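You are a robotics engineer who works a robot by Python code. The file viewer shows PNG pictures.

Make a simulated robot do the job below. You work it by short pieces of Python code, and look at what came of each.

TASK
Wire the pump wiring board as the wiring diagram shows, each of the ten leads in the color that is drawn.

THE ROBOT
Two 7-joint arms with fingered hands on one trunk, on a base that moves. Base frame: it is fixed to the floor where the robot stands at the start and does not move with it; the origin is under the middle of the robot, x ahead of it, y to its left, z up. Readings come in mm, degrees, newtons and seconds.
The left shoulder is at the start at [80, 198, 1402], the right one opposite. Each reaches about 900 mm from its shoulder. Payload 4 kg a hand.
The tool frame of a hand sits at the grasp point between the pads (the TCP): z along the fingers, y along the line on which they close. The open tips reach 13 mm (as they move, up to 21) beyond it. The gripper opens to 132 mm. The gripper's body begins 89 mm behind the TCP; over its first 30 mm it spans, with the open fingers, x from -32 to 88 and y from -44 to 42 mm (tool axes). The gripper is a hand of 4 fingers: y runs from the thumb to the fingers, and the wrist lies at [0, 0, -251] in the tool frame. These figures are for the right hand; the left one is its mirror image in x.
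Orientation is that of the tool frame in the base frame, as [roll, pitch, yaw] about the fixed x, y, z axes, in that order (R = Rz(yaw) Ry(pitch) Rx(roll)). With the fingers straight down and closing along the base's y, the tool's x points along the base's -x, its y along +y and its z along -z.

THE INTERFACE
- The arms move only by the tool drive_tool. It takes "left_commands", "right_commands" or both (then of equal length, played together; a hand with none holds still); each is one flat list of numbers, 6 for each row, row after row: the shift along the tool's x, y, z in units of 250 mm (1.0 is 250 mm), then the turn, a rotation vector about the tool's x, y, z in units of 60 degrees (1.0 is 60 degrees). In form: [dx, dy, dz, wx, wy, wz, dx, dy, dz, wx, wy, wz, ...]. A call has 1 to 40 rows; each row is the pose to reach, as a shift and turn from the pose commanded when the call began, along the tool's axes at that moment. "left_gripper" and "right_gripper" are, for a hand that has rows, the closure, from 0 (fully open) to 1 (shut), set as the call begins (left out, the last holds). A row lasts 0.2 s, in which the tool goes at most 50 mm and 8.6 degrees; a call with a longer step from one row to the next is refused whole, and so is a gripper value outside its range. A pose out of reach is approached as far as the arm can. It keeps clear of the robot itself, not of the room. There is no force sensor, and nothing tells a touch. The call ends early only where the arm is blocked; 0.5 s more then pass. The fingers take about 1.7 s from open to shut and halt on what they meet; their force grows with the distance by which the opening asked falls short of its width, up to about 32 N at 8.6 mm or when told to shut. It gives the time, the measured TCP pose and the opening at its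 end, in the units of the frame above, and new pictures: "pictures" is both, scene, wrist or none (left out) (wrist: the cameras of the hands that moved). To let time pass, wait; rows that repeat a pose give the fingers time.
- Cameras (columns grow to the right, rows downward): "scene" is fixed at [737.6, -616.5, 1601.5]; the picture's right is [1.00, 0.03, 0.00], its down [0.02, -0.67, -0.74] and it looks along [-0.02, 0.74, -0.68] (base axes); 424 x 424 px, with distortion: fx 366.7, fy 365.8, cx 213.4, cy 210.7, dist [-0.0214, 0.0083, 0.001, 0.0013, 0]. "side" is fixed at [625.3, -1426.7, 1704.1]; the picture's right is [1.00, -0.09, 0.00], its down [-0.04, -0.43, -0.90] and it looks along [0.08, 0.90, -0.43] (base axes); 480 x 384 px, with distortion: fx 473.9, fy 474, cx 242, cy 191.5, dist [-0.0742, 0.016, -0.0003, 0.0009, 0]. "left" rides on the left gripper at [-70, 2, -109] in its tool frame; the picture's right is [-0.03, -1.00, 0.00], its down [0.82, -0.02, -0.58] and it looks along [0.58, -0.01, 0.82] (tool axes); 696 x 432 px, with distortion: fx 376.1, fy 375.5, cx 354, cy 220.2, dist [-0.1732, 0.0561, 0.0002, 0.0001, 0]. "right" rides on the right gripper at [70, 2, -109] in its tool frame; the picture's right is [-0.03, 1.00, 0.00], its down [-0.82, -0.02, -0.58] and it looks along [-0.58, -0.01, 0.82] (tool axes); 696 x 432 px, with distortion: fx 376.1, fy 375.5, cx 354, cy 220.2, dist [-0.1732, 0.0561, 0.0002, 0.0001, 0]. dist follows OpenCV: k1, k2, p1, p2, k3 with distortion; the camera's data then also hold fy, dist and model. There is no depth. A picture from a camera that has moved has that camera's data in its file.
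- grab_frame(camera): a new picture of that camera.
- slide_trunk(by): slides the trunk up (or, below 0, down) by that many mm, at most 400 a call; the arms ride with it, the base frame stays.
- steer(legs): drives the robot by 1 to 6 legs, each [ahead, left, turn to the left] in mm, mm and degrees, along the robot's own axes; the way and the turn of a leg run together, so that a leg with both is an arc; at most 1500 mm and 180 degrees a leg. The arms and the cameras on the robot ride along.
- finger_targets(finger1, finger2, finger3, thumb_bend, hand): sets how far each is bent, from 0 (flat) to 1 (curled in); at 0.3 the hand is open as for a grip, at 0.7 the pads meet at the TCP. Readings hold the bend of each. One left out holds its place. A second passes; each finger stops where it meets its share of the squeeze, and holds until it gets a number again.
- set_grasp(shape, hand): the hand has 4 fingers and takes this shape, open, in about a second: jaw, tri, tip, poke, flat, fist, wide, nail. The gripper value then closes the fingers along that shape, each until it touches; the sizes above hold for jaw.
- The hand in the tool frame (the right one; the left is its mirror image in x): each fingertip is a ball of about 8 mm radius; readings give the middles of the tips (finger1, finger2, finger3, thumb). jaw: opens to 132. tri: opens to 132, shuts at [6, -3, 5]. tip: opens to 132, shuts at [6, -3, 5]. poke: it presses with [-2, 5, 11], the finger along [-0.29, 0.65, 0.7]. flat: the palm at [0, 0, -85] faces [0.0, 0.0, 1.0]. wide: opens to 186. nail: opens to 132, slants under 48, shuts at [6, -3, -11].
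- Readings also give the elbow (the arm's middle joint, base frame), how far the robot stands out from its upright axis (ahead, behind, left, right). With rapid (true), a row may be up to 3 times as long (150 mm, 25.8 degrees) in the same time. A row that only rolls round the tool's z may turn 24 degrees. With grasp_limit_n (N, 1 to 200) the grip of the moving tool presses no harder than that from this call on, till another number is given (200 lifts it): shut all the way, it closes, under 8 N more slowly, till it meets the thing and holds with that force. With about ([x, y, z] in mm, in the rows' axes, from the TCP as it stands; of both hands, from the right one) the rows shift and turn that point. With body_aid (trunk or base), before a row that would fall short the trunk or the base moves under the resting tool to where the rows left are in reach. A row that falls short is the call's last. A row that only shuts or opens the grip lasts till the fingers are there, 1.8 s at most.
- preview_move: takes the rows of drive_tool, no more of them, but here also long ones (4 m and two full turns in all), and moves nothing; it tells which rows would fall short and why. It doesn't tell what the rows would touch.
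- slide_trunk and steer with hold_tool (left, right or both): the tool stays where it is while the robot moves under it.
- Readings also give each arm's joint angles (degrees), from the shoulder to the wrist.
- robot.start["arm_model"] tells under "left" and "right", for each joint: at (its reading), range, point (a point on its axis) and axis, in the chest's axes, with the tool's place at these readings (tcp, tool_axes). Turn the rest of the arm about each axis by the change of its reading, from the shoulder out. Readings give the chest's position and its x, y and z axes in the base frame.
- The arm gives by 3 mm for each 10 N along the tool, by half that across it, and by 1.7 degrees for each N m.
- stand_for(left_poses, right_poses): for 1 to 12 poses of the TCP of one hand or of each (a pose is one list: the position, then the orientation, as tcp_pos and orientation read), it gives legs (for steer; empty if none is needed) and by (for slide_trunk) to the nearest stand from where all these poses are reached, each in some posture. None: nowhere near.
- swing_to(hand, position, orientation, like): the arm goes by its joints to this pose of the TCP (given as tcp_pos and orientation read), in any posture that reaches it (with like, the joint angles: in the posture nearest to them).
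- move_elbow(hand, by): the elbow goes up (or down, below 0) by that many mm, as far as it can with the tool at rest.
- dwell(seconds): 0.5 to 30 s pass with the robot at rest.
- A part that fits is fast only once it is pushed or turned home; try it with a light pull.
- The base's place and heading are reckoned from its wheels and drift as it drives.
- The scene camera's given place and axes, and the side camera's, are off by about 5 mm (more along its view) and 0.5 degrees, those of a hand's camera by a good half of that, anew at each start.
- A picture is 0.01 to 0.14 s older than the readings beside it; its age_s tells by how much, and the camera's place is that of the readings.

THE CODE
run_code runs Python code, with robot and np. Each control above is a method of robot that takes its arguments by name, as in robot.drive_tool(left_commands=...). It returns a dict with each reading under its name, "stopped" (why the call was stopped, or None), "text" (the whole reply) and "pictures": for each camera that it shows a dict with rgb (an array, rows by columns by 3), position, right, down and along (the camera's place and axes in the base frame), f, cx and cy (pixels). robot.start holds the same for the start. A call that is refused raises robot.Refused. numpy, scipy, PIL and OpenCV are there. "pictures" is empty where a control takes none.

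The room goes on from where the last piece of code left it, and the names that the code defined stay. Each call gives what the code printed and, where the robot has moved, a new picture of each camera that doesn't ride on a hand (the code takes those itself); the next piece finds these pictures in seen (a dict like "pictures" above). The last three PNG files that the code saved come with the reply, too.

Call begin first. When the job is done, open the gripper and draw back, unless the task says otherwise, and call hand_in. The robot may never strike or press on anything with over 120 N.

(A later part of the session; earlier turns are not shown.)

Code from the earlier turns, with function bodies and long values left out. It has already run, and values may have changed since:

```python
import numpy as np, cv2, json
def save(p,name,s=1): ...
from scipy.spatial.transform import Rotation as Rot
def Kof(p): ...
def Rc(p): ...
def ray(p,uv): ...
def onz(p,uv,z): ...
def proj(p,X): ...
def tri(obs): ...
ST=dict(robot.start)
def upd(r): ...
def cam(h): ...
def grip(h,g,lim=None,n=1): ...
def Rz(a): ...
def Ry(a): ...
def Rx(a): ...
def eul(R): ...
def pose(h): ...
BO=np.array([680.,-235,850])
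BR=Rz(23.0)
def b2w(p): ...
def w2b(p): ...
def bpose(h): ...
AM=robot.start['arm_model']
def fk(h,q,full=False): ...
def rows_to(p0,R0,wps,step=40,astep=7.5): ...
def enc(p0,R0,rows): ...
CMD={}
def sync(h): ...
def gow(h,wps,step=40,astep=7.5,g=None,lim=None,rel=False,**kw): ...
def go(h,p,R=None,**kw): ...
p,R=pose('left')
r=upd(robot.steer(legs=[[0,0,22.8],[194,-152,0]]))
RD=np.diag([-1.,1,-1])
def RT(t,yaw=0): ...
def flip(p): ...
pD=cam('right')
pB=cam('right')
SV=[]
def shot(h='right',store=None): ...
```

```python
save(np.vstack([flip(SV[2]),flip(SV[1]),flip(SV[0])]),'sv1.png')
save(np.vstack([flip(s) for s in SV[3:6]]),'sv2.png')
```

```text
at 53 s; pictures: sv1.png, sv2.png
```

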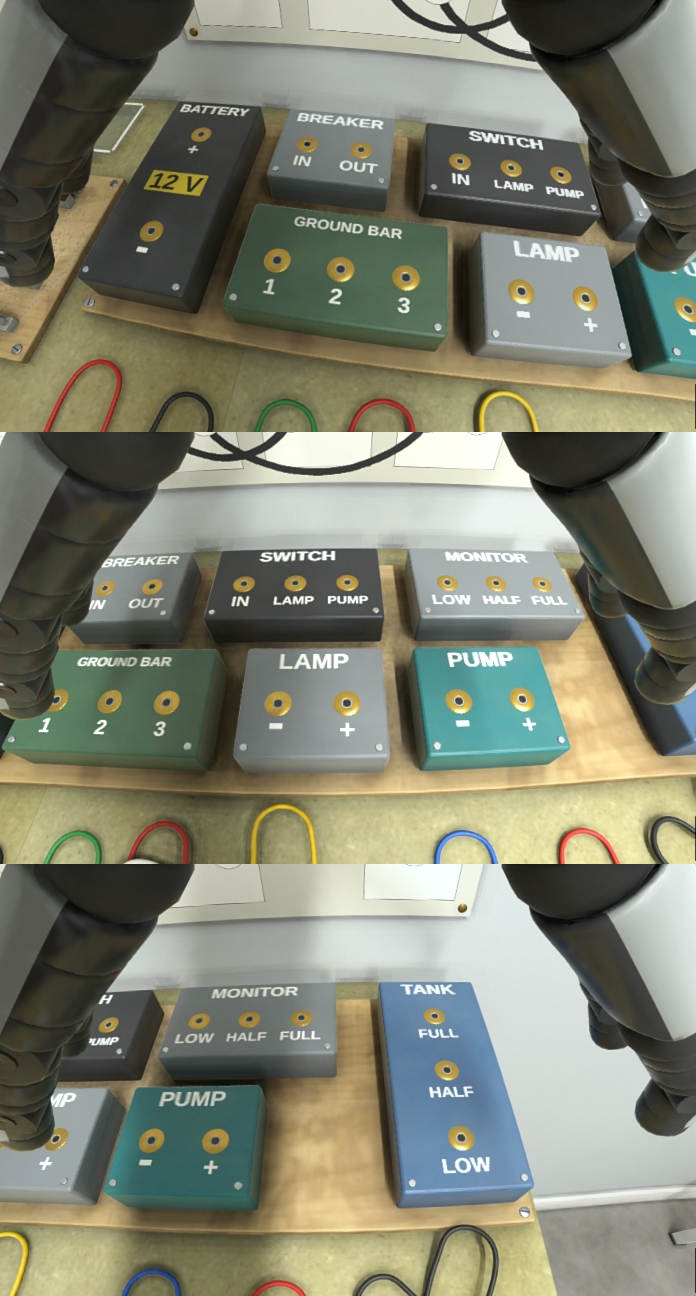

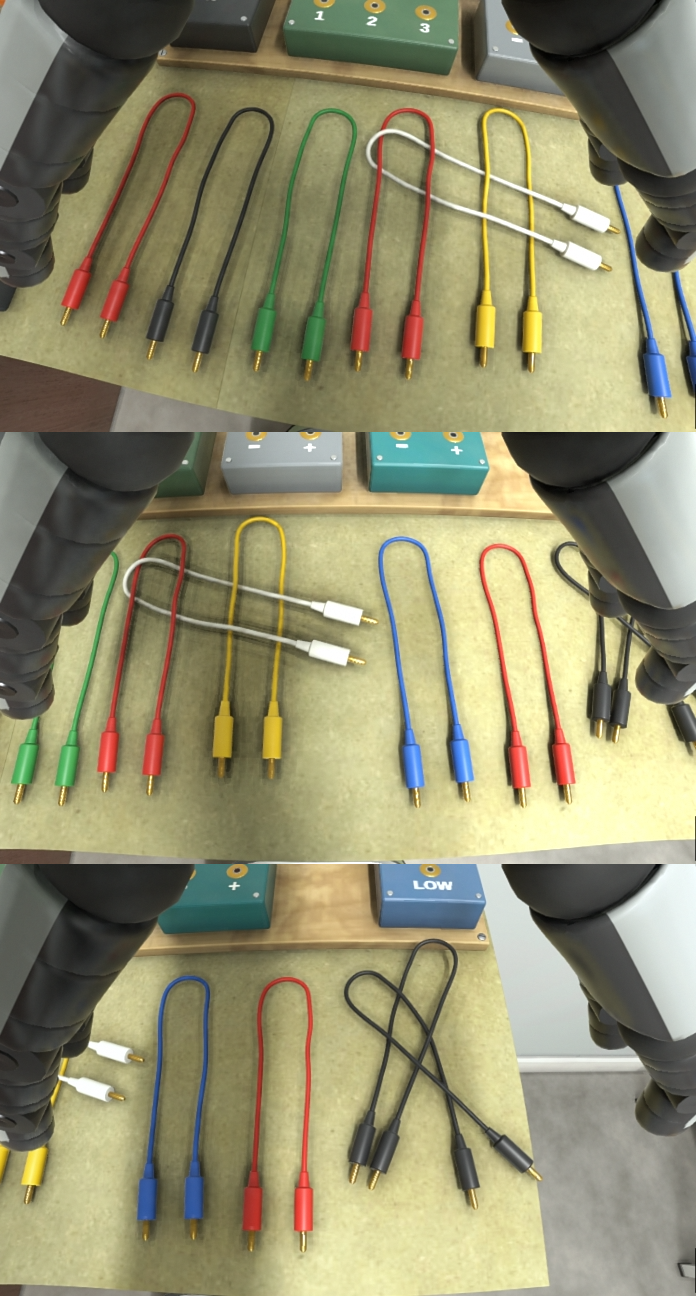

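```python
def uf(uv): return (695-uv[0],431-uv[1])
g={ 'B+':[(2,201,135)],'B-':[(2,151,231)],'KI':[(2,307,144),(1,105,156)],'KO':[(2,361,150),(1,153,154)],
 'SI':[(2,460,161),(1,244,152)],'SL':[(2,511,168),(1,295,151)],'SP':[(2,561,175),(1,347,150),(0,108,161)],
 'G1':[(2,277,260)],'G2':[(2,340,269),(1,109,269)],'G3':[(2,406,277),(1,166,270)],'L-':[(2,521,291),(1,277,271)],'L+':[(2,585,298),(1,347,271)],
 'P-':[(1,458,269),(0,151,277)],'P+':[(1,522,267),(0,215,277)],'ML':[(1,447,151),(0,199,157)],'MH':[(1,496,152),(0,249,156)],'MF':[(1,542,152),(0,301,154)],
 'TF':[(0,434,153)],'TH':[(0,446,207)],'TL':[(0,460,274)]}
SK={}
for k,v in g.items():
    if len(v)>1:
        X,e=tri([(SV[i],uf((a,b))) for i,a,b in v]); SK[k]=w2b(X); print(k,SK[k],e)
zz=np.mean([v[2] for v in SK.values()])
for k,v in g.items():
    if len(v)==1:
        i,a,b=v[0]; SK[k]=w2b(onz(SV[i],uf((a,b)),850+zz)); print(k,SK[k])
for p in SV:
    print(p['tR'].T@(p['position']-p['tp']), np.degrees(Rot.from_matrix(p['tR'].T@Rc(p)).as_rotvec()))
def crop(p,x0,y0,x1,y1,s=4,fl=True):
    im=flip(p) if fl else p['rgb']
    return cv2.resize(im[y0:y1,x0:x1],None,fx=s,fy=s,interpolation=cv2.INTER_CUBIC)
save(crop(SV[3],340,90,640,390),'c.png')
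save(crop(SV[5],320,60,580,360),'c2.png')
```

```text
KI [376.1 483.4  39. ] [0.9 0.9]
KO [376.2 442.6  38.6] [1.1 1.1]
SI [373.4 369.9  40.9] [0.7 0.7]
SL [372.5 332.1  41.4] [0.9 0.9]
SP [372.2 293.8  41.4] [1.1 1.3 0.3]
G2 [277.3 444.   39.8] [1.3 1.3]
G3 [276.8 405.3  40.8] [1.1 1.1]
L- [275.6 337.4  41.7] [1.2 1.2]
L+ [275.4 296.9  41.1] [1.2 1.2]
P- [275.8 231.3  41.1] [0.4 0.4]
P+ [275.2 191.3  42. ] [0.2 0.2]
ML [372.3 220.2  41.2] [0.3 0.3]
MH [371.1 182.4  41.6] [0.3 0.3]
MF [371.3 144.6  42. ] [0.4 0.4]
B+ [372.7 567.2  40.9]
B- [283.4 568.7  40.9]
G1 [275.8 481.7  40.9]
TF [370.4  48.   40.9]
TH [321.7  48.7  40.9]
TL [273.4  49.3  40.9]
[  69.7    2.  -107.6] [-27.2 -28.1  88.4]
[  70.    -0.4 -108.8] [-27.4 -28.1  88.3]
[  71.5    2.9 -108.6] [-27.3 -28.1  88.5]
[  71.5    1.5 -109. ] [-27.3 -28.1  88.1]
[  70.3    3.4 -108.9] [-27.3 -28.1  88.2]
[  69.7    2.2 -109.1] [-27.3 -27.9  88.3]
at 53 s; pictures: c.png, c2.png
```

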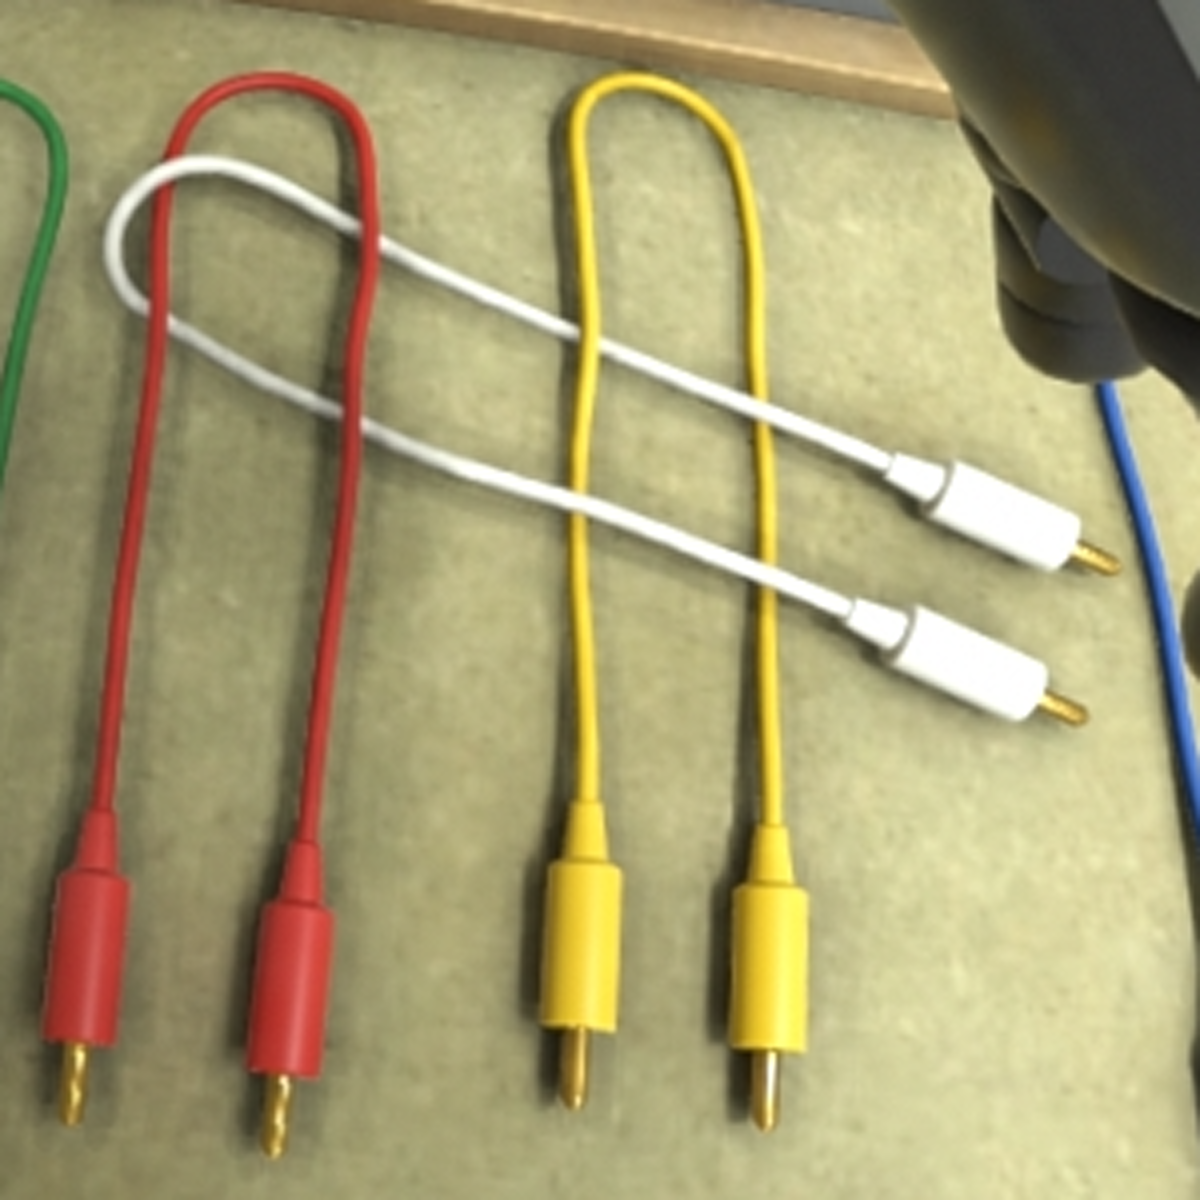

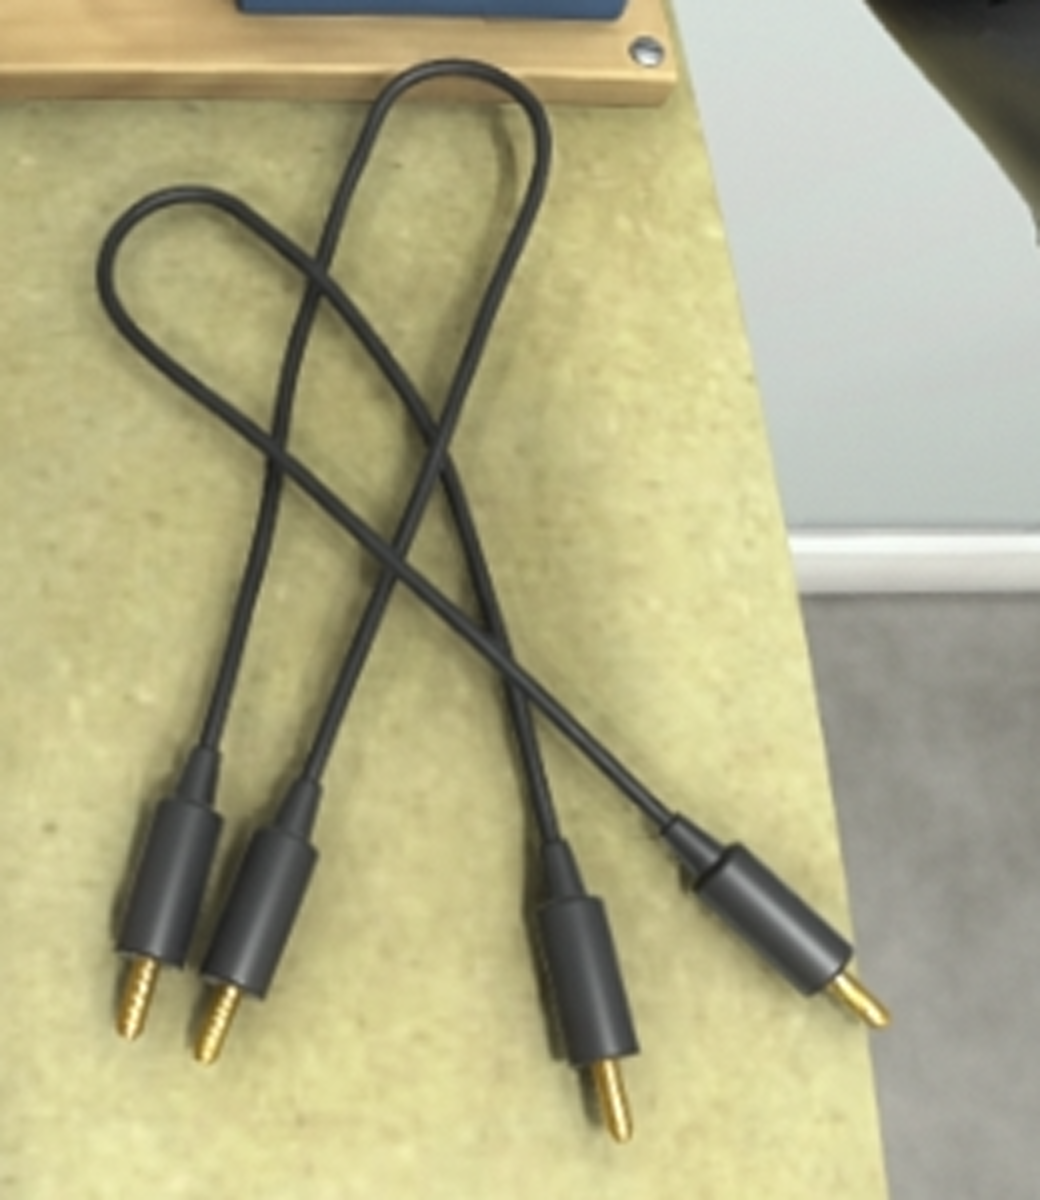

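```python
go('right',[60,200,170],RT(0))
upd(robot.set_grasp(shape='jaw',hand='right'))
grip('right',0.8)
ims=[]
for b in [0.0,0.15,0.3,0.5,0.7,0.85,1.0]:
    r=upd(robot.finger_targets(finger1=b,thumb_bend=b,hand='right'))
    print(b,r['right_bend'],r['right_fingertips'],r['right_finger_gap'])
    if b in(0,1.0): ims.append(flip(cam('right')))
r=upd(robot.finger_targets(finger1=0.3,thumb_bend=0.3,hand='right'))
r=upd(robot.finger_targets(finger1=1,hand='right'));print(r['right_bend'],r['right_fingertips'])
r=upd(robot.finger_targets(finger1=1,hand='right'));print(r['right_bend'],r['right_fingertips'])
ims.append(flip(cam('right')))
r=upd(robot.finger_targets(thumb_bend=1,hand='right'));print(r['right_bend'],r['right_fingertips'])
r=upd(robot.finger_targets(thumb_bend=1,hand='right'));print(r['right_bend'],r['right_fingertips'])
ims.append(flip(cam('right')))
save(np.vstack([np.hstack(ims[:2]),np.hstack(ims[2:])]),'f.png')
```

```text
0.0 [0.23, 0.62, 0.62, 0.34] [[17.8, 81.4, -1.8], [-17.8, 20.5, 5.3], [-18.4, -21.6, 4.2], [18.2, -87.3, -2.8]] 155.0
0.15 [0.15, 0.62, 0.62, 0.3] [[17.2, 90.0, -2.6], [-17.8, 20.5, 5.3], [-18.4, -21.6, 4.2], [18.8, -91.2, -3.6]] 166.0
0.3 [0.3, 0.62, 0.62, 0.31] [[17.4, 73.1, 5.1], [-17.8, 20.5, 5.3], [-18.4, -21.6, 4.2], [17.7, -77.4, 5.5]] 136.0
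0.5 [0.46, 0.62, 0.62, 0.5] [[17.9, 46.8, 6.8], [-17.8, 20.5, 5.3], [-18.4, -21.6, 4.2], [17.5, -41.5, 6.1]] 72.9
0.7 [0.68, 0.62, 0.62, 0.7] [[18.0, 11.1, 6.3], [-17.8, 20.5, 5.3], [-18.4, -21.6, 4.2], [18.6, -8.1, 4.5]] 4.3
0.85 [0.69, 0.62, 0.62, 0.73] [[17.4, 9.6, 4.7], [-17.8, 20.5, 5.3], [-18.4, -21.6, 4.2], [18.1, 1.5, -1.6]] 0.2
1.0 [0.68, 0.62, 0.62, 0.94] [[17.5, 13.9, 2.1], [-17.8, 20.5, 5.3], [-18.4, -21.6, 4.2], [17.8, 20.6, -22.3]] 10.0
[0.73, 0.62, 0.62, 0.32] [[18.4, 1.6, -0.3], [-17.8, 20.5, 5.3], [-18.4, -21.6, 4.2], [16.8, -77.0, 5.2]]
[0.93, 0.62, 0.62, 0.31] [[17.9, -23.2, -31.0], [-17.8, 20.5, 5.3], [-18.4, -21.6, 4.2], [17.9, -75.6, 4.7]]
[0.98, 0.62, 0.62, 0.9] [[17.6, -13.4, -44.2], [-17.8, 20.5, 5.3], [-18.4, -21.6, 4.2], [18.3, 15.8, -8.6]]
[0.99, 0.62, 0.62, 0.87] [[17.7, -14.7, -44.5], [-17.8, 20.5, 5.3], [-18.4, -21.6, 4.2], [18.0, 16.7, -15.4]]
at 72 s; pictures: scene, side, f.png
```

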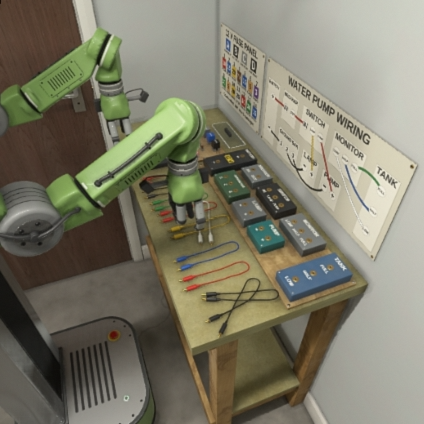

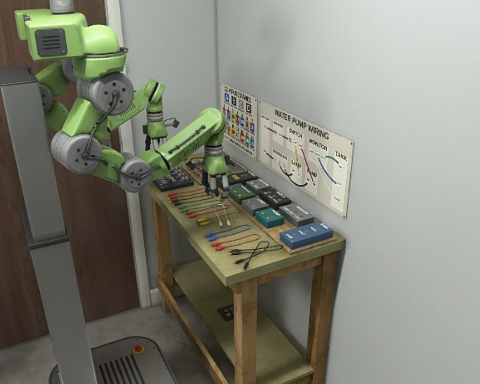

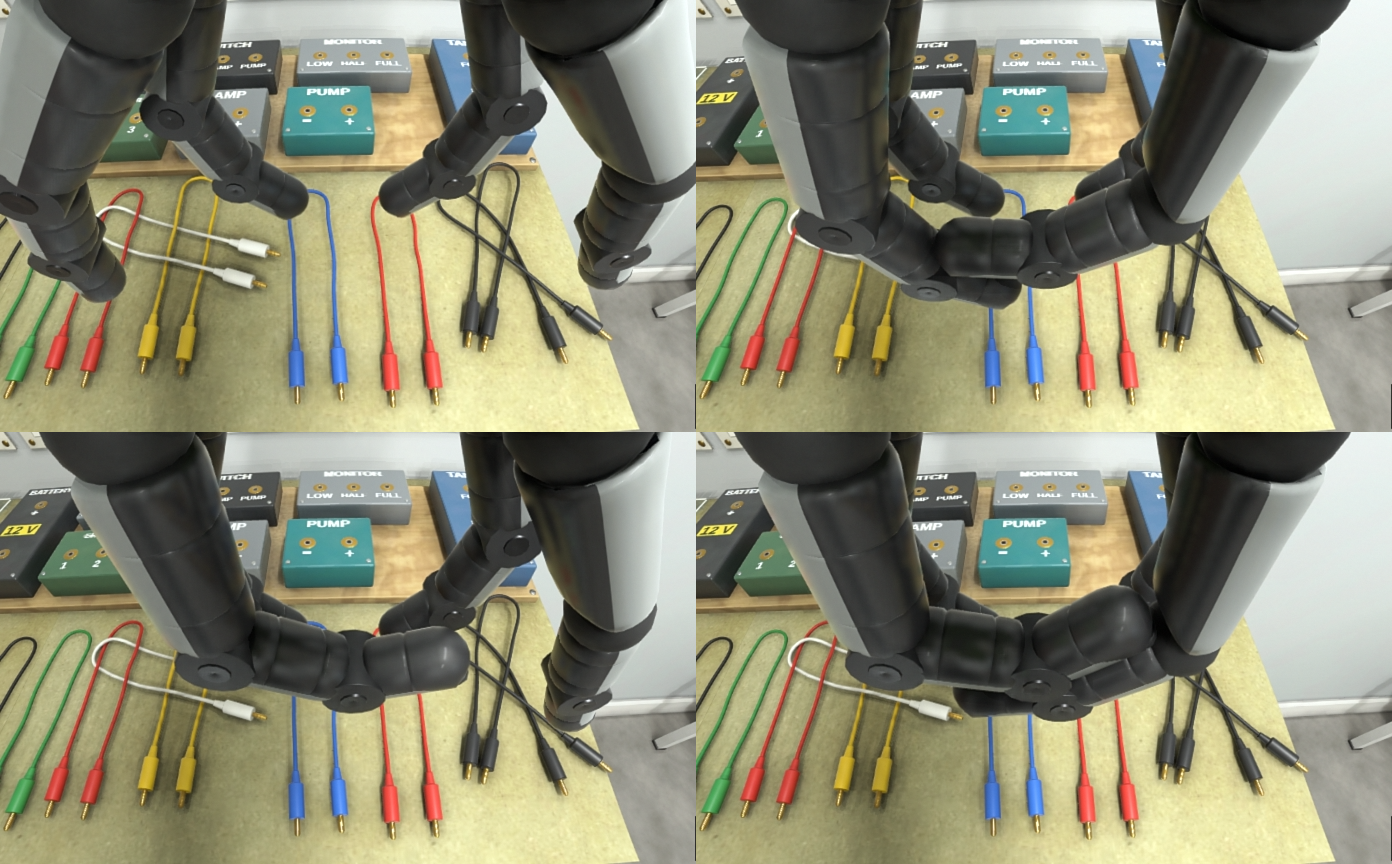

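```python
def ft(h,wait=0,**kw):
    r=upd(robot.finger_targets(hand=h,**kw))
    if wait: r=upd(robot.dwell(seconds=wait))
    return r
def fs(h): print(ST[h+'_bend'],ST[h+'_fingertips'],ST[h+'_finger_gap'])
ft('right',1.5,thumb_bend=0.3); fs('right')
ft('right',1.5,finger1=0.3); fs('right')
ft('right',2,finger1=0.0,thumb_bend=0.0); fs('right')
im1=flip(cam('right'))
ft('right',2,finger1=0.1,thumb_bend=0.1); fs('right')
ft('right',2,finger1=0.2,thumb_bend=0.2); fs('right')
ft('right',2,finger1=0.4,thumb_bend=0.4); fs('right')
ft('right',2,finger1=0.0,thumb_bend=0.0); fs('right')
for b in [0.5,0.55,0.6,0.65,0.68,0.7]:
    ft('right',0.5,finger2=b,finger3=b); fs('right')
im2=flip(cam('right'))
save(np.hstack([im1,im2]),'f.png')
```

```text
[1.0, 0.62, 0.62, 0.23] [[17.9, -21.5, -44.1], [-17.8, 20.5, 5.3], [-18.4, -21.6, 4.2], [18.4, -74.0, 4.7]] 57.2
[0.41, 0.62, 0.62, 0.31] [[18.1, 56.3, 6.4], [-17.8, 20.5, 5.3], [-18.4, -21.6, 4.2], [18.1, -77.5, 5.1]] 117.9
[0.0, 0.62, 0.62, 0.25] [[17.6, 102.9, -14.8], [-17.8, 20.5, 5.3], [-18.4, -21.6, 4.2], [18.3, -99.1, -11.5]] 187.1
[0.09, 0.62, 0.62, 0.3] [[18.2, 95.4, -5.3], [-17.8, 20.5, 5.3], [-18.4, -21.6, 4.2], [18.2, -96.6, -8.4]] 176.1
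[0.19, 0.62, 0.62, 0.31] [[18.1, 84.7, -0.7], [-17.8, 20.5, 5.3], [-18.4, -21.6, 4.2], [18.1, -85.7, 0.8]] 156.1
[0.4, 0.62, 0.62, 0.42] [[18.5, 58.5, 5.8], [-17.8, 20.5, 5.3], [-18.4, -21.6, 4.2], [18.5, -58.0, 4.7]] 100.2
[0.0, 0.62, 0.62, 0.29] [[17.9, 103.4, -12.3], [-17.8, 20.5, 5.3], [-18.4, -21.6, 4.2], [17.7, -100.5, -11.8]] 189.7
[0.0, 0.5, 0.5, 0.3] [[17.9, 103.4, -12.3], [-18.4, 41.3, 5.2], [-18.3, -41.0, 5.1], [18.8, -98.4, -9.9]] 187.0
[0.0, 0.55, 0.55, 0.3] [[17.9, 103.4, -12.3], [-17.5, 32.5, 6.6], [-18.1, -32.9, 5.0], [18.8, -98.4, -9.9]] 187.0
[0.0, 0.6, 0.6, 0.3] [[17.9, 103.4, -12.3], [-17.9, 24.7, 5.5], [-18.4, -25.2, 5.3], [18.8, -98.4, -9.9]] 187.0
[0.0, 0.65, 0.65, 0.3] [[17.9, 103.4, -12.3], [-18.4, 17.4, 4.2], [-17.7, -16.3, 5.5], [18.8, -98.4, -9.9]] 187.0
[0.0, 0.68, 0.68, 0.3] [[17.9, 103.4, -12.3], [-18.5, 11.8, 4.9], [-18.7, -11.3, 5.1], [18.8, -98.4, -9.9]] 187.0
[0.0, 0.7, 0.7, 0.3] [[17.9, 103.4, -12.3], [-18.4, 7.7, 4.4], [-17.9, -7.7, 5.3], [18.8, -98.4, -9.9]] 187.0
at 102 s; pictures: scene, side, f.png
```

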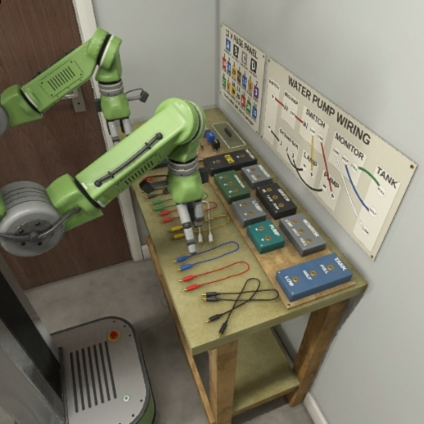

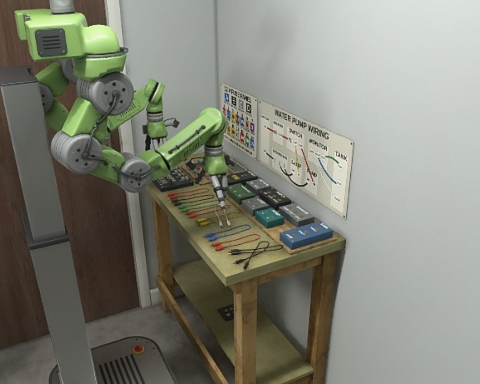

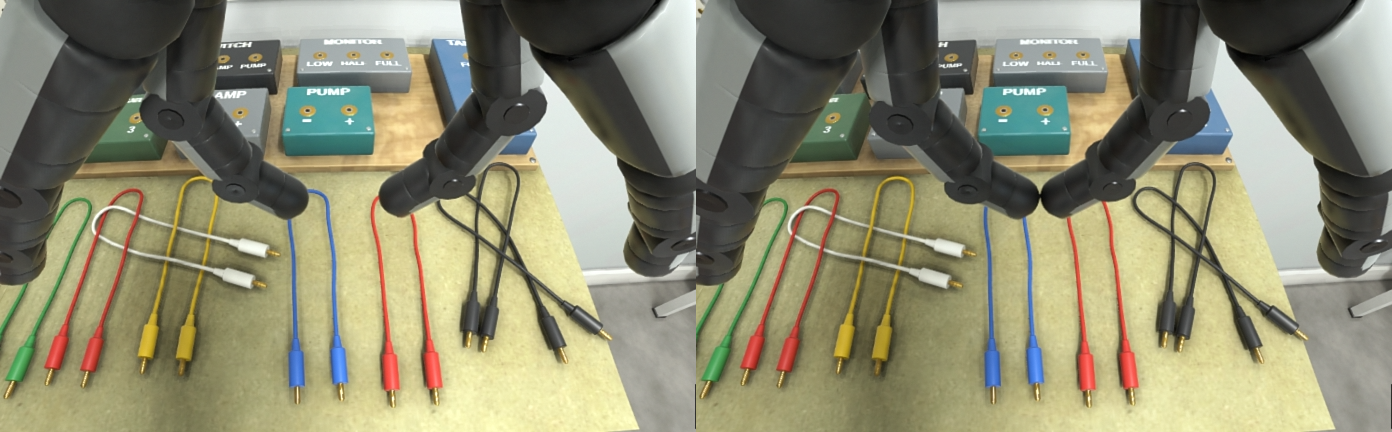

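```python
CV=list(SV[:3])+[]
def campose_to_tcp(cpos,R,h='right'):
    return np.array(cpos,float)-R@np.array([70 if h=='right' else -70,2,-109.])
def look(h,target,dist,R):
    s=1 if h=='right' else -1
    al=R@np.array([-0.58*s,-0.01,0.82]); return campose_to_tcp(np.array(target,float)-al*dist,R,h)
upd(robot.set_grasp(shape='wide',hand='right'))
for tgt,dist,t,yaw in [([300,230,41],200,0,0),([300,230,41],200,-25,0),([300,230,41],210,-15,40),([300,230,41],210,-15,80),([300,230,41],230,10,40),([300,230,41],230,20,0),([300,230,41],230,10,-40),([300,230,41],210,-15,-40),([300,230,41],210,-15,-80),([300,130,41],210,-15,-20),([300,130,41],210,-15,20),([300,350,41],210,-15,0),([300,450,41],210,-15,0)]:
    R=RT(t,yaw); pos=look('right',tgt,dist,R)
    ok=go('right',pos,R); upd(robot.dwell(seconds=0.5)); print(ok,pos,ST['right_joint angles'])
    p=shot('right',CV)
    if not ok: break
save(flip(CV[4]),'a.png',2)
```

```text
True [254. 230.  96.] [-11.4, 22.3, 34.3, 38.5, 141.0, 116.6, 61.7]
OFF by 14.4 11.3 time: 106.2
left_tcp_pos: [453.7, 249.2, 1055.2]
left_orientation: [-180.0, 0.1, -157.7]
left_finger_gap: 131.9
left_shape: jaw
left_bend: [0.3, 0.3, 0.3, 0.3]
left_fingertips: [[-17.8, 73.9, 5.0], [18.5, 74.0, 4.9], [18.1, -73.8, 5.3], [-17.8, -73.8, 4.7]]
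left_joint angles: [2.3, -61.4, 85.7, 91.6
False [281.6 230.  110.3] [-10.1, 63.0, -1.2, 15.5, 146.3, 110.6, 63.4]
at 107 s; pictures: scene, side, a.png
```

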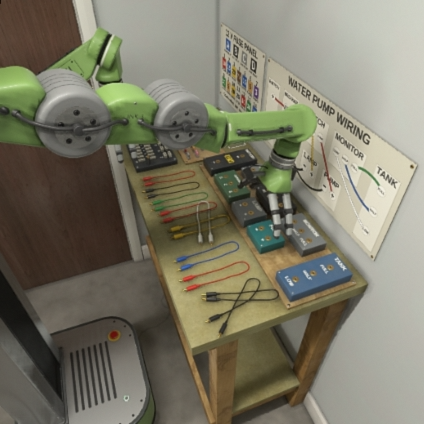

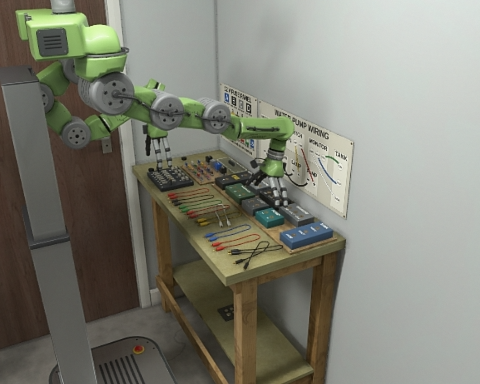

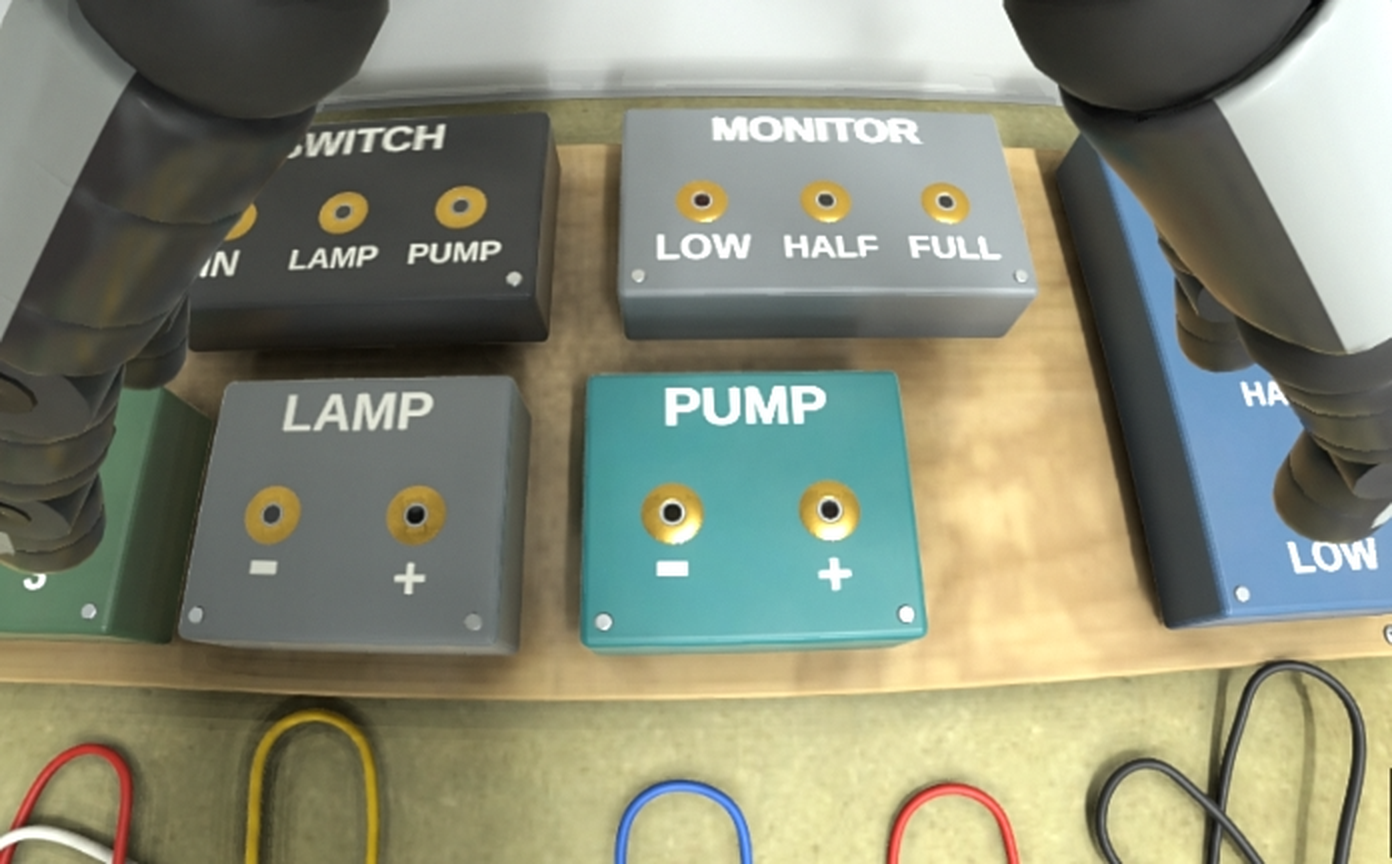

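```python
def preview(h,wps,step=40,astep=7.5):
    p0,R0=pose(h); rows=rows_to(p0,R0,[(b2w(p),BR@R) for p,R in wps],step,astep)
    if len(rows)>40: rows=[rows[int(round(i))] for i in np.linspace(0,len(rows)-1,40)]
    return robot.preview_move(**{h+'_commands':enc(p0,R0,rows)})
r=preview('right',[(np.array([200,230,130.]),RT(0))]); print(r)
r=preview('right',[(np.array([420,230,130.]),RT(0))]); print(r)
```

```text
{'stopped': None, 'text': 'every row is in reach\nright fingertips at the last pose, as now bent (base frame): [[718.0, 140.0, 991.0], [751.0, 154.0, 991.0], [830.0, -33.0, 991.0], [796.0, -47.0, 993.0]]', 'every row is in reach': '', 'right fingertips at the last pose, as now bent (base frame)': [[718.0, 140.0, 991.0], [751.0, 154.0, 991.0], [830.0, -33.0, 991.0], [796.0, -47.0, 993.0]], 'pictures': {}}
{'stopped': None, 'text': 'right hand would fall short: row 1, 2, 3, 4 (row 1: the arm is stretched; short by 31.0 mm and 2.0 degrees; no clear posture reaches the last pose from here; it does with the base 100.0 mm ahead and 0.0 to the left and the trunk moved by -150.0; with body_aid the robot looks for a place from which the rows are in reach)\nright fingertips at the last pose, as now bent (base frame): [[921.0, 226.0, 992.0], [954.0, 239.0, 992.0], [1032.0, 53.0, 992.0], [999.0, 39.0, 994.0]]', 'right hand would fall short': 'row 1, 2, 3, 4 (row 1: the arm is stretched; short by 31.0 mm and 2.0 degrees; no clear posture reaches the last pose from here; it does with the base 100.0 mm ahead and 0.0 to the left and the trunk moved by -150.0; with body_aid the robot looks for a place from which the rows are in reach)', 'right fingertips at the last pose, as now bent (base frame)': [[921.0, 226.0, 992.0], [954.0, 239.0, 992.0], [1032.0, 53.0, 992.0], [999.0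, 39.0, 994.0]], 'pictures': {}}
at 107 s; pictures: scene, side
```

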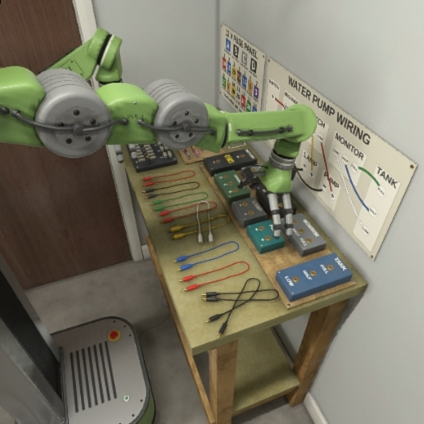

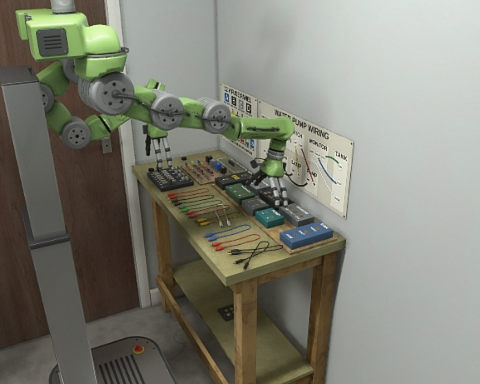

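```python
def reach(h,wps,**kw):
    r=preview(h,wps,**kw); ok='every row is in reach' in r['text']
    if not ok: print('NOREACH',r['text'].split('\n')[0][:330])
    return ok
def mv(h,p,R=None,**kw):
    if R is None: R=bpose(h)[1]
    if not reach(h,[(np.array(p,float),R)]): return False
    return go(h,p,R,**kw)
mv('right',[220,230,120],RT(0))
for tgt,dist,t,yaw in [([260,230,41],220,-10,30),([260,230,41],220,-10,60),([280,230,41],230,10,80),([300,230,41],240,15,40),([300,230,41],250,25,0),([300,230,41],240,15,-40),([260,230,41],220,-5,-80),([260,230,41],220,-10,-40),([300,100,41],220,0,-20),([300,100,41],220,0,20),([300,350,41],220,0,0),([300,470,41],230,10,20)]:
    R=RT(t,yaw); pos=look('right',tgt,dist,R)
    ok=mv('right',pos,R)
    if ok:
        upd(robot.dwell(seconds=0.5)); print(ok,pos,ST['right_joint angles']); p=shot('right',CV)
mv('right',[120,230,150],RT(0))
print(len(CV))
```

```text
True [221.5 208.  121.3] [-11.3, 21.9, 44.5, 28.2, 128.7, 131.5, 22.4]
True [237.7 191.7 121.3] [-11.2, 20.8, 47.8, 25.5, 128.6, 124.9, -4.2]
True [266.5 155.  108.4] [1.3, 18.6, 45.1, 30.5, 153.0, 113.0, -28.5]
True [231.1 172.7 107.9] [-0.8, -2.6, 52.7, 51.7, 154.0, 109.7, 15.8]
True [191.5 230.5  96.3] [-16.1, -18.4, 48.5, 73.1, 145.2, 94.4, 77.0]
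True [231.6 287.9 107.9] [-24.7, 10.9, 40.4, 49.3, 128.0, 115.0, 114.0]
True [251.3 280.4 117.1] [-14.3, 26.2, 29.0, 43.4, 143.5, 121.7, 142.9]
True [226.2 258.6 121.3] [-11.5, 22.5, 37.8, 37.3, 140.5, 130.6, 94.7]
True [245.9 119.9 112.4] [0.5, 15.8, 42.5, 40.4, 137.6, 122.5, 66.5]
True [245.8  80.5 112.4] [4.9, 15.6, 46.1, 35.3, 139.5, 119.3, 23.7]
True [242.4 350.2 112.4] [-23.8, 29.9, 29.6, 36.0, 140.5, 117.2, 73.9]
True [228.2 444.2 108.4] [-33.8, 27.8, 27.5, 41.0, 144.7, 104.8, 70.1]
17
at 137 s; pictures: scene, side
```

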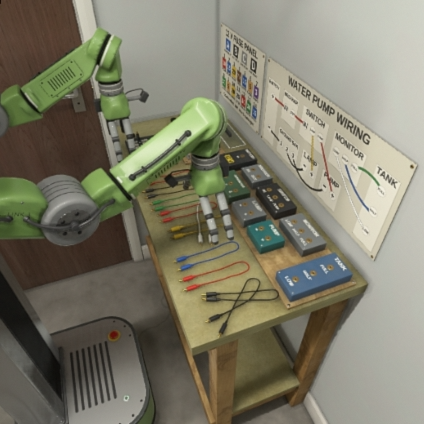

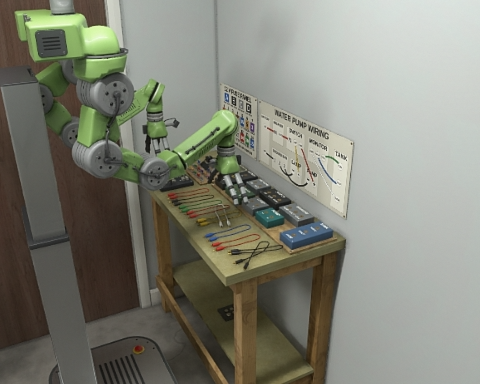

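```python
from scipy.optimize import least_squares
def ortho(p,c,half,ppm,z=None):
    # top-down bench view: up = +u, left = +v
    hu,hv=(half,half) if np.isscalar(half) else half
    us=c[0]+hu-(np.arange(int(2*hu*ppm))+.5)/ppm; vs=c[1]+hv-(np.arange(int(2*hv*ppm))+.5)/ppm
    U,V=np.meshgrid(us,vs,indexing='ij'); P=np.stack([U,V,np.full_like(U,c[2] if z is None else z)],-1).reshape(-1,3)
    uv=projf(p,b2w(P)).reshape(U.shape+(2,)).astype(np.float32)
    return cv2.remap(p['rgb'],uv[...,0],uv[...,1],cv2.INTER_CUBIC),U,V
def projc(p,c):
    x=c[...,0]/c[...,2];y=c[...,1]/c[...,2];k1,k2,p1,p2,k3=p['dist'];r2=x*x+y*y
    f=1+k1*r2+k2*r2*r2
    xd=x*f+2*p1*x*y+p2*(r2+2*x*x);yd=y*f+p1*(r2+2*y*y)+2*p2*x*y
    return np.stack([p['f']*xd+p['cx'],p['fy']*yd+p['cy']],-1)
def projf(p,X): return projc(p,(np.array(X,float)-p['position'])@Rc(p))
def find_socket(p,S,srch=5,dbg=False):
    uv=projf(p,b2w(S))
    if not(12<uv[0]<684 and 12<uv[1]<420): return None
    ppm=6; im,U,V=ortho(p,S,9+srch,ppm); f=im.astype(np.float32)
    gold=np.clip(((f[...,0]+f[...,1])/2-f[...,2])/(f.sum(2)/3+20),0,0.35)*((f[...,0]>f[...,1]*0.92))
    n=int(18*ppm)|1; yy,xx=np.mgrid[:n,:n]; r=np.hypot(xx-n//2,yy-n//2)/ppm
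    T=(np.clip((7.5-r)/.6+.5,0,1)*np.clip((r-3)/.6+.5,0,1)).astype(np.float32)
    m=cv2.matchTemplate(gold.astype(np.float32),T,cv2.TM_CCOEFF_NORMED); _,sc_,_,loc=cv2.minMaxLoc(m)
    if sc_<0.8 or not(0<loc[0]<m.shape[1]-1 and 0<loc[1]<m.shape[0]-1): return None
    x,y=loc; dx=(m[y,x-1]-m[y,x+1])/(2*(m[y,x-1]-2*m[y,x]+m[y,x+1])); dy=(m[y-1,x]-m[y+1,x])/(2*(m[y-1,x]-2*m[y,x]+m[y+1,x]))
    X=np.array([U[0,0]-(y+dy+n//2)/ppm,V[0,0]-(x+dx+n//2)/ppm,S[2]])
    return projf(p,b2w(X)),sc_,X
for k in SK: SK[k][2]=41
names=list(SK); OBS=[]
for i,p in enumerate(CV):
    n=0
    for k in names:
        r=find_socket(p,SK[k],7)
        if r: OBS.append((i,names.index(k),r[0])); n+=1
    print(i,n,end='; ')
def corr(p,d):
    q=dict(p); R=Rc(p); q['position']=np.array(p['position'])+R@d[:3]; R2=R@Rot.from_rotvec(np.radians(d[3:])).as_matrix()
    q['right'],q['down'],q['along']=R2.T; return q
def res(x):
    he=x[:6]; z=x[6]; P=np.c_[x[7:47].reshape(20,2),np.full(20,z)]; D=x[47:].reshape(-1,6)
    cs=[corr(corr(p,he),D[i]) for i,p in enumerate(CV)]; W=b2w(P)
    out=[]
    for i in range(len(CV)):
        js=[(j,uv) for ii,j,uv in OBS if ii==i]
        if js: out.append(((projf(cs[i],W[[j for j,_ in js]])-np.array([u for _,u in js]))/0.3).ravel())
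    return np.concatenate(out+[(D/[.7,.7,.7,.12,.12,.12]).ravel(),he/[3,3,3,.4,.4,.4]])
x0=np.r_[np.zeros(6),41,np.array([SK[k][:2] for k in names]).ravel(),np.zeros(6*len(CV))]
so=least_squares(res,x0,loss='soft_l1'); x=so.x
np.set_printoptions(precision=2)
print('\nhe',x[:6],'z',x[6],'rms px',np.std(so.fun[:2*len(OBS)])*.3)
print(x[47:].reshape(-1,6))
for j,k in enumerate(names): print(k,x[7+2*j:9+2*j])
```

```text
0 7; 1 8; 2 4; 3 7; 4 7; 5 8; 6 8; 7 5; 8 9; 9 9; 10 10; 11 10; 12 10; 13 6; 14 7; 15 6; 16 4; 
he [ 0.56  0.31  1.57 -0.08  0.38 -0.13] z 40.093491423757754 rms px 0.07503215348398311
[[-0.22 -0.07 -0.09 -0.01  0.06  0.05]
 [ 0.31 -0.87 -0.17  0.04  0.01 -0.02]
 [-0.27  0.58  0.55 -0.05 -0.01 -0.04]
 [ 0.11 -0.18 -0.62  0.    0.03  0.01]
 [ 0.67  0.35  0.02 -0.05  0.05  0.05]
 [-0.56 -0.55 -0.25  0.06 -0.08 -0.01]
 [ 0.37  1.35 -0.09 -0.04 -0.02 -0.  ]
 [ 0.38  0.72 -0.05 -0.03  0.07 -0.05]
 [-0.26  0.18  1.62 -0.01 -0.01  0.01]
 [ 0.21  0.03 -0.02  0.02 -0.01 -0.11]
 [-0.39 -0.23  0.19  0.01 -0.01  0.04]
 [ 1.01 -0.68  0.1   0.07  0.01  0.09]
 [-0.1   0.24  0.33  0.02 -0.   -0.  ]
 [ 0.09  0.29  0.63 -0.01 -0.01  0.02]
 [-0.54 -0.49 -1.08  0.   -0.03 -0.  ]
 [-1.03 -0.14 -0.06 -0.   -0.05 -0.06]
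 [ 0.22 -0.1  -0.35 -0.02  0.03  0.02]]
KI [375.1  485.37]
KO [374.91 445.27]
SI [390.18 403.84]
SL [354.59 329.63]
SP [379.22 279.7 ]
G2 [249.36 457.  ]
G3 [278.02 407.41]
L- [277.51 339.5 ]
L+ [277.36 299.49]
P- [277.15 233.54]
P+ [276.98 193.58]
ML [374.   223.13]
MH [373.84 185.15]
MF [373.66 147.21]
B+ [375.03 580.68]
B- [294.12 600.48]
G1 [277.   450.84]
TF [373.1   50.35]
TH [324.16  50.61]
TL [275.29  50.87]
at 137 s; pictures: none, as the robot has not moved
```

```python
def goldmap(im):
    f=im.astype(np.float32)
    return np.clip(((f[...,0]-f[...,2])/(f[...,0]+30)-0.08)/0.25,0,1)
def find_socket(p,S,srch=5,thr=0.8):
    uv=projf(p,b2w(S))
    if not(12<uv[0]<684 and 12<uv[1]<420): return None
    ppm=6; im,U,V=ortho(p,S,9+srch,ppm); gold=goldmap(im)
    n=int(18*ppm)|1; yy,xx=np.mgrid[:n,:n]; r=np.hypot(xx-n//2,yy-n//2)/ppm
    T=(np.clip((7.5-r)/.6+.5,0,1)*np.clip((r-3)/.6+.5,0,1)).astype(np.float32)
    m=cv2.matchTemplate(gold.astype(np.float32),T,cv2.TM_CCOEFF_NORMED); _,sc_,_,loc=cv2.minMaxLoc(m)
    if sc_<thr or not(0<loc[0]<m.shape[1]-1 and 0<loc[1]<m.shape[0]-1): return None
    x,y=loc; dx=(m[y,x-1]-m[y,x+1])/(2*(m[y,x-1]-2*m[y,x]+m[y,x+1])); dy=(m[y-1,x]-m[y+1,x])/(2*(m[y-1,x]-2*m[y,x]+m[y+1,x]))
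    X=np.array([U[0,0]-(y+dy+n//2)/ppm,V[0,0]-(x+dx+n//2)/ppm,S[2]])
    return projf(p,b2w(X)),sc_,X
OBS=[]
for i,p in enumerate(CV):
    n=0
    for k in names:
        r=find_socket(p,SK[k],7,0.85)
        if r: OBS.append((i,names.index(k),r[0])); n+=1
    print(i,n,end='; ')
so=least_squares(res,x0,loss='soft_l1'); x=so.x
print('\nhe',x[:6],'z',x[6],'rms px',np.std(so.fun[:2*len(OBS)])*.3)
for j,k in enumerate(names): print(k,x[7+2*j:9+2*j],sum(o[1]==j for o in OBS))
save(np.hstack([ortho(CV[i],SK['P-'],14,10)[0] for i in (3,4,5,9)]),'a.png')
```

```text
0 7; 1 8; 2 4; 3 7; 4 7; 5 6; 6 7; 7 5; 8 9; 9 7; 10 7; 11 9; 12 10; 13 6; 14 6; 15 6; 16 4; 
he [ 0.57  0.2   1.6  -0.09  0.39 -0.14] z 40.01415725546762 rms px 0.0558909773990548
KI [374.99 485.44] 3
KO [374.8  445.34] 2
SI [363.45 371.98] 0
SL [367.05 331.46] 0
SP [371.03 288.87] 0
G2 [279.26 436.37] 0
G3 [277.71 407.48] 1
L- [277.42 339.56] 13
L+ [277.29 299.55] 14
P- [277.09 233.6 ] 14
P+ [276.94 193.63] 15
ML [373.96 223.2 ] 12
MH [373.81 185.22] 11
MF [373.64 147.28] 12
B+ [376.09 574.89] 0
B- [282.03 567.56] 0
G1 [274.03 476.43] 0
TF [373.08  50.43] 4
TH [324.11  50.68] 6
TL [275.26  50.94] 8
at 137 s; pictures: a.png
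```

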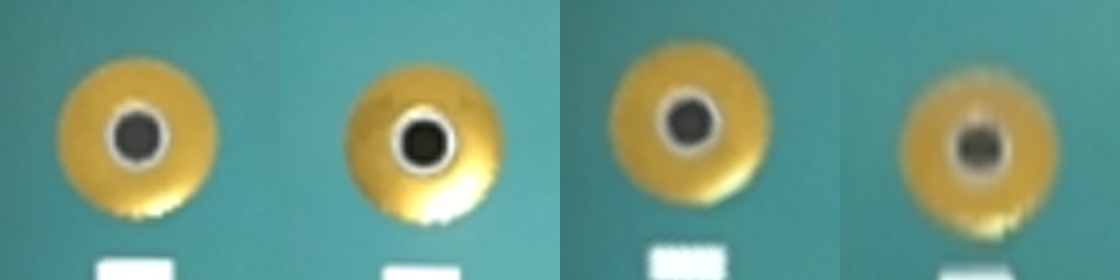

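```python
def goldmap(im):
    f=im.astype(np.float32)
    return np.clip(((f[...,0]-f[...,2])/(f[...,0]+30)-0.15)/0.25,0,1)
def find_socket(p,S,srch=5,thr=0.8):
    uv=projf(p,b2w(S))
    if not(12<uv[0]<684 and 12<uv[1]<420): return None
    ppm=6; im,U,V=ortho(p,S,10+srch,ppm); gold=goldmap(im)
    n=int(20*ppm)|1; yy,xx=np.mgrid[:n,:n]; r=np.hypot(xx-n//2,yy-n//2)/ppm
    T=(np.clip((8-r)/.6+.5,0,1)*np.clip((r-3.2)/.6+.5,0,1)).astype(np.float32)
    m=cv2.matchTemplate(gold.astype(np.float32),T,cv2.TM_CCOEFF_NORMED); _,sc_,_,loc=cv2.minMaxLoc(m)
    if sc_<thr or not(0<loc[0]<m.shape[1]-1 and 0<loc[1]<m.shape[0]-1): return None
    x,y=loc; dx=(m[y,x-1]-m[y,x+1])/(2*(m[y,x-1]-2*m[y,x]+m[y,x+1])); dy=(m[y-1,x]-m[y+1,x])/(2*(m[y-1,x]-2*m[y,x]+m[y+1,x]))
    X=np.array([U[0,0]-(y+dy+n//2)/ppm,V[0,0]-(x+dx+n//2)/ppm,S[2]])
    return projf(p,b2w(X)),sc_,X
OBS=[]
for i,p in enumerate(CV):
    n=0
    for k in names:
        r=find_socket(p,SK[k],7,0.88)
        if r: OBS.append((i,names.index(k),r[0])); n+=1
    print(i,n,end='; ')
so=least_squares(res,x0,loss='soft_l1'); x=so.x
print('\nhe',x[:6],'z',x[6],'rms px',np.std(so.fun[:2*len(OBS)])*.3)
for j,k in enumerate(names): print(k,x[7+2*j:9+2*j],sum(o[1]==j for o in OBS))
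```

```text
0 9; 1 13; 2 12; 3 10; 4 7; 5 11; 6 11; 7 9; 8 11; 9 5; 10 9; 11 7; 12 9; 13 7; 14 9; 15 14; 16 12; 
he [ 0.54  0.25  1.49 -0.07  0.4  -0.16] z 39.999801670317765 rms px 0.04909080210128221
KI [374.94 485.41] 4
KO [374.78 445.34] 4
SI [374.48 373.3 ] 8
SL [374.33 335.26] 12
SP [374.21 297.25] 15
G2 [277.73 445.69] 4
G3 [277.63 407.63] 10
L- [277.36 339.6 ] 14
L+ [277.22 299.57] 14
P- [277.02 233.57] 13
P+ [276.87 193.59] 10
ML [373.93 223.23] 14
MH [373.77 185.24] 14
MF [373.63 147.28] 12
B+ [375.2  570.54] 2
B- [285.11 570.98] 2
G1 [277.83 483.76] 3
TF [373.32  50.3 ] 2
TH [324.29  50.55] 4
TL [275.31  50.77] 4
at 137 s; pictures: none, as the robot has not moved
```

```python
HE={'right':x[:6].copy(),'left':np.zeros(6)}
for j,k in enumerate(names): SK[k]=np.r_[x[7+2*j:9+2*j],x[6]]
def shot(h='right',store=None):
    p=cam(h); p['tp'],p['tR']=pose(h); p['h']=h; p['q']=np.array(ST[h+'_joint angles']); p['tips']=np.array(ST[h+'_fingertips'])
    raw=dict(p); p=corr(p,HE[h]); p['raw']=raw
    if store is not None: store.append(p)
    return p
def refine(p,verbose=False,skip=()):
    # camera pose from visible sockets, with the reading as prior
    ob=[(k,find_socket(p,SK[k],4,0.88)) for k in names if k not in skip]; ob=[(k,r[0]) for k,r in ob if r]
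    if not ob: 
        q=dict(p); q['nsock']=0; return q
    W=b2w(np.array([SK[k] for k,_ in ob])); U=np.array([u for _,u in ob])
    f=lambda d: np.r_[((projf(corr(p,d),W)-U)/0.15).ravel(),d/[.7,.7,.7,.08,.08,.08]]
    s=least_squares(f,np.zeros(6),loss='soft_l1'); q=corr(p,s.x); q['nsock']=len(ob)
    if verbose: print('refine',[k for k,_ in ob],s.x,np.abs(s.fun[:-6]).max()*.15)
    return q
A,B,C=[refine(corr(p,HE['right']),True) for p in SV[3:6]]
for nm,o in dict(bluetip1=[(B,(418,375)),(C,(146,377))],bluetip2=[(B,(466,369)),(C,(193,376))],redtip=[(B,(523,376)),(C,(251,386))],yel=[(A,(484,367)),(B,(221,347))],red=[(A,(409,379)),(B,(150,365))],wh=[(A,(612,269)),(B,(366,230))]).items():
    X,e=tri([(p,uf(u)) for p,u in o]); print(nm,w2b(X),e)
def gridimg(im,U,V,ppm,step=10):
    im=im.copy()
    for u in np.arange(np.ceil(U.min()/step)*step,U.max(),step):
        y=int(round((U[0,0]-u)*ppm)); cv2.line(im,(0,y),(14,y),(255,0,255),1); cv2.putText(im,str(int(u)),(16,y+4),0,.4,(0,0,0),1,cv2.LINE_AA)
        for v in np.arange(np.ceil(V.min()/step)*step,V.max(),step): cv2.circle(im,(int(round((V[0,0]-v)*ppm)),y),1,(255,0,255),-1)
    for v in np.arange(np.ceil(V.min()/step)*step,V.max(),step):
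        x_=int(round((V[0,0]-v)*ppm)); cv2.line(im,(x_,0),(x_,10),(255,0,255),1); cv2.putText(im,str(int(v)),(x_-12,22),0,.4,(0,0,0),1,cv2.LINE_AA)
    return im
save(gridimg(*ortho(C,[70,170,6],(45,80),8),8),'a.png')
```

```text
refine ['G3'] [-0.37  0.01 -0.09 -0.   -0.02  0.01] 0.01138448440622142
bluetip1 [ 23.29 236.11   3.5 ] [0.08 0.08]
bluetip2 [ 25.2  206.87   2.91] [0.11 0.11]
redtip [ 19.74 171.69   3.35] [0.82 0.82]
yel [ 40.42 350.73   7.28] [0.26 0.26]
red [ 28.59 393.92   6.51] [0.38 0.38]
wh [110.77 264.17   7.57] [0.28 0.28]
at 137 s; pictures: a.png
```

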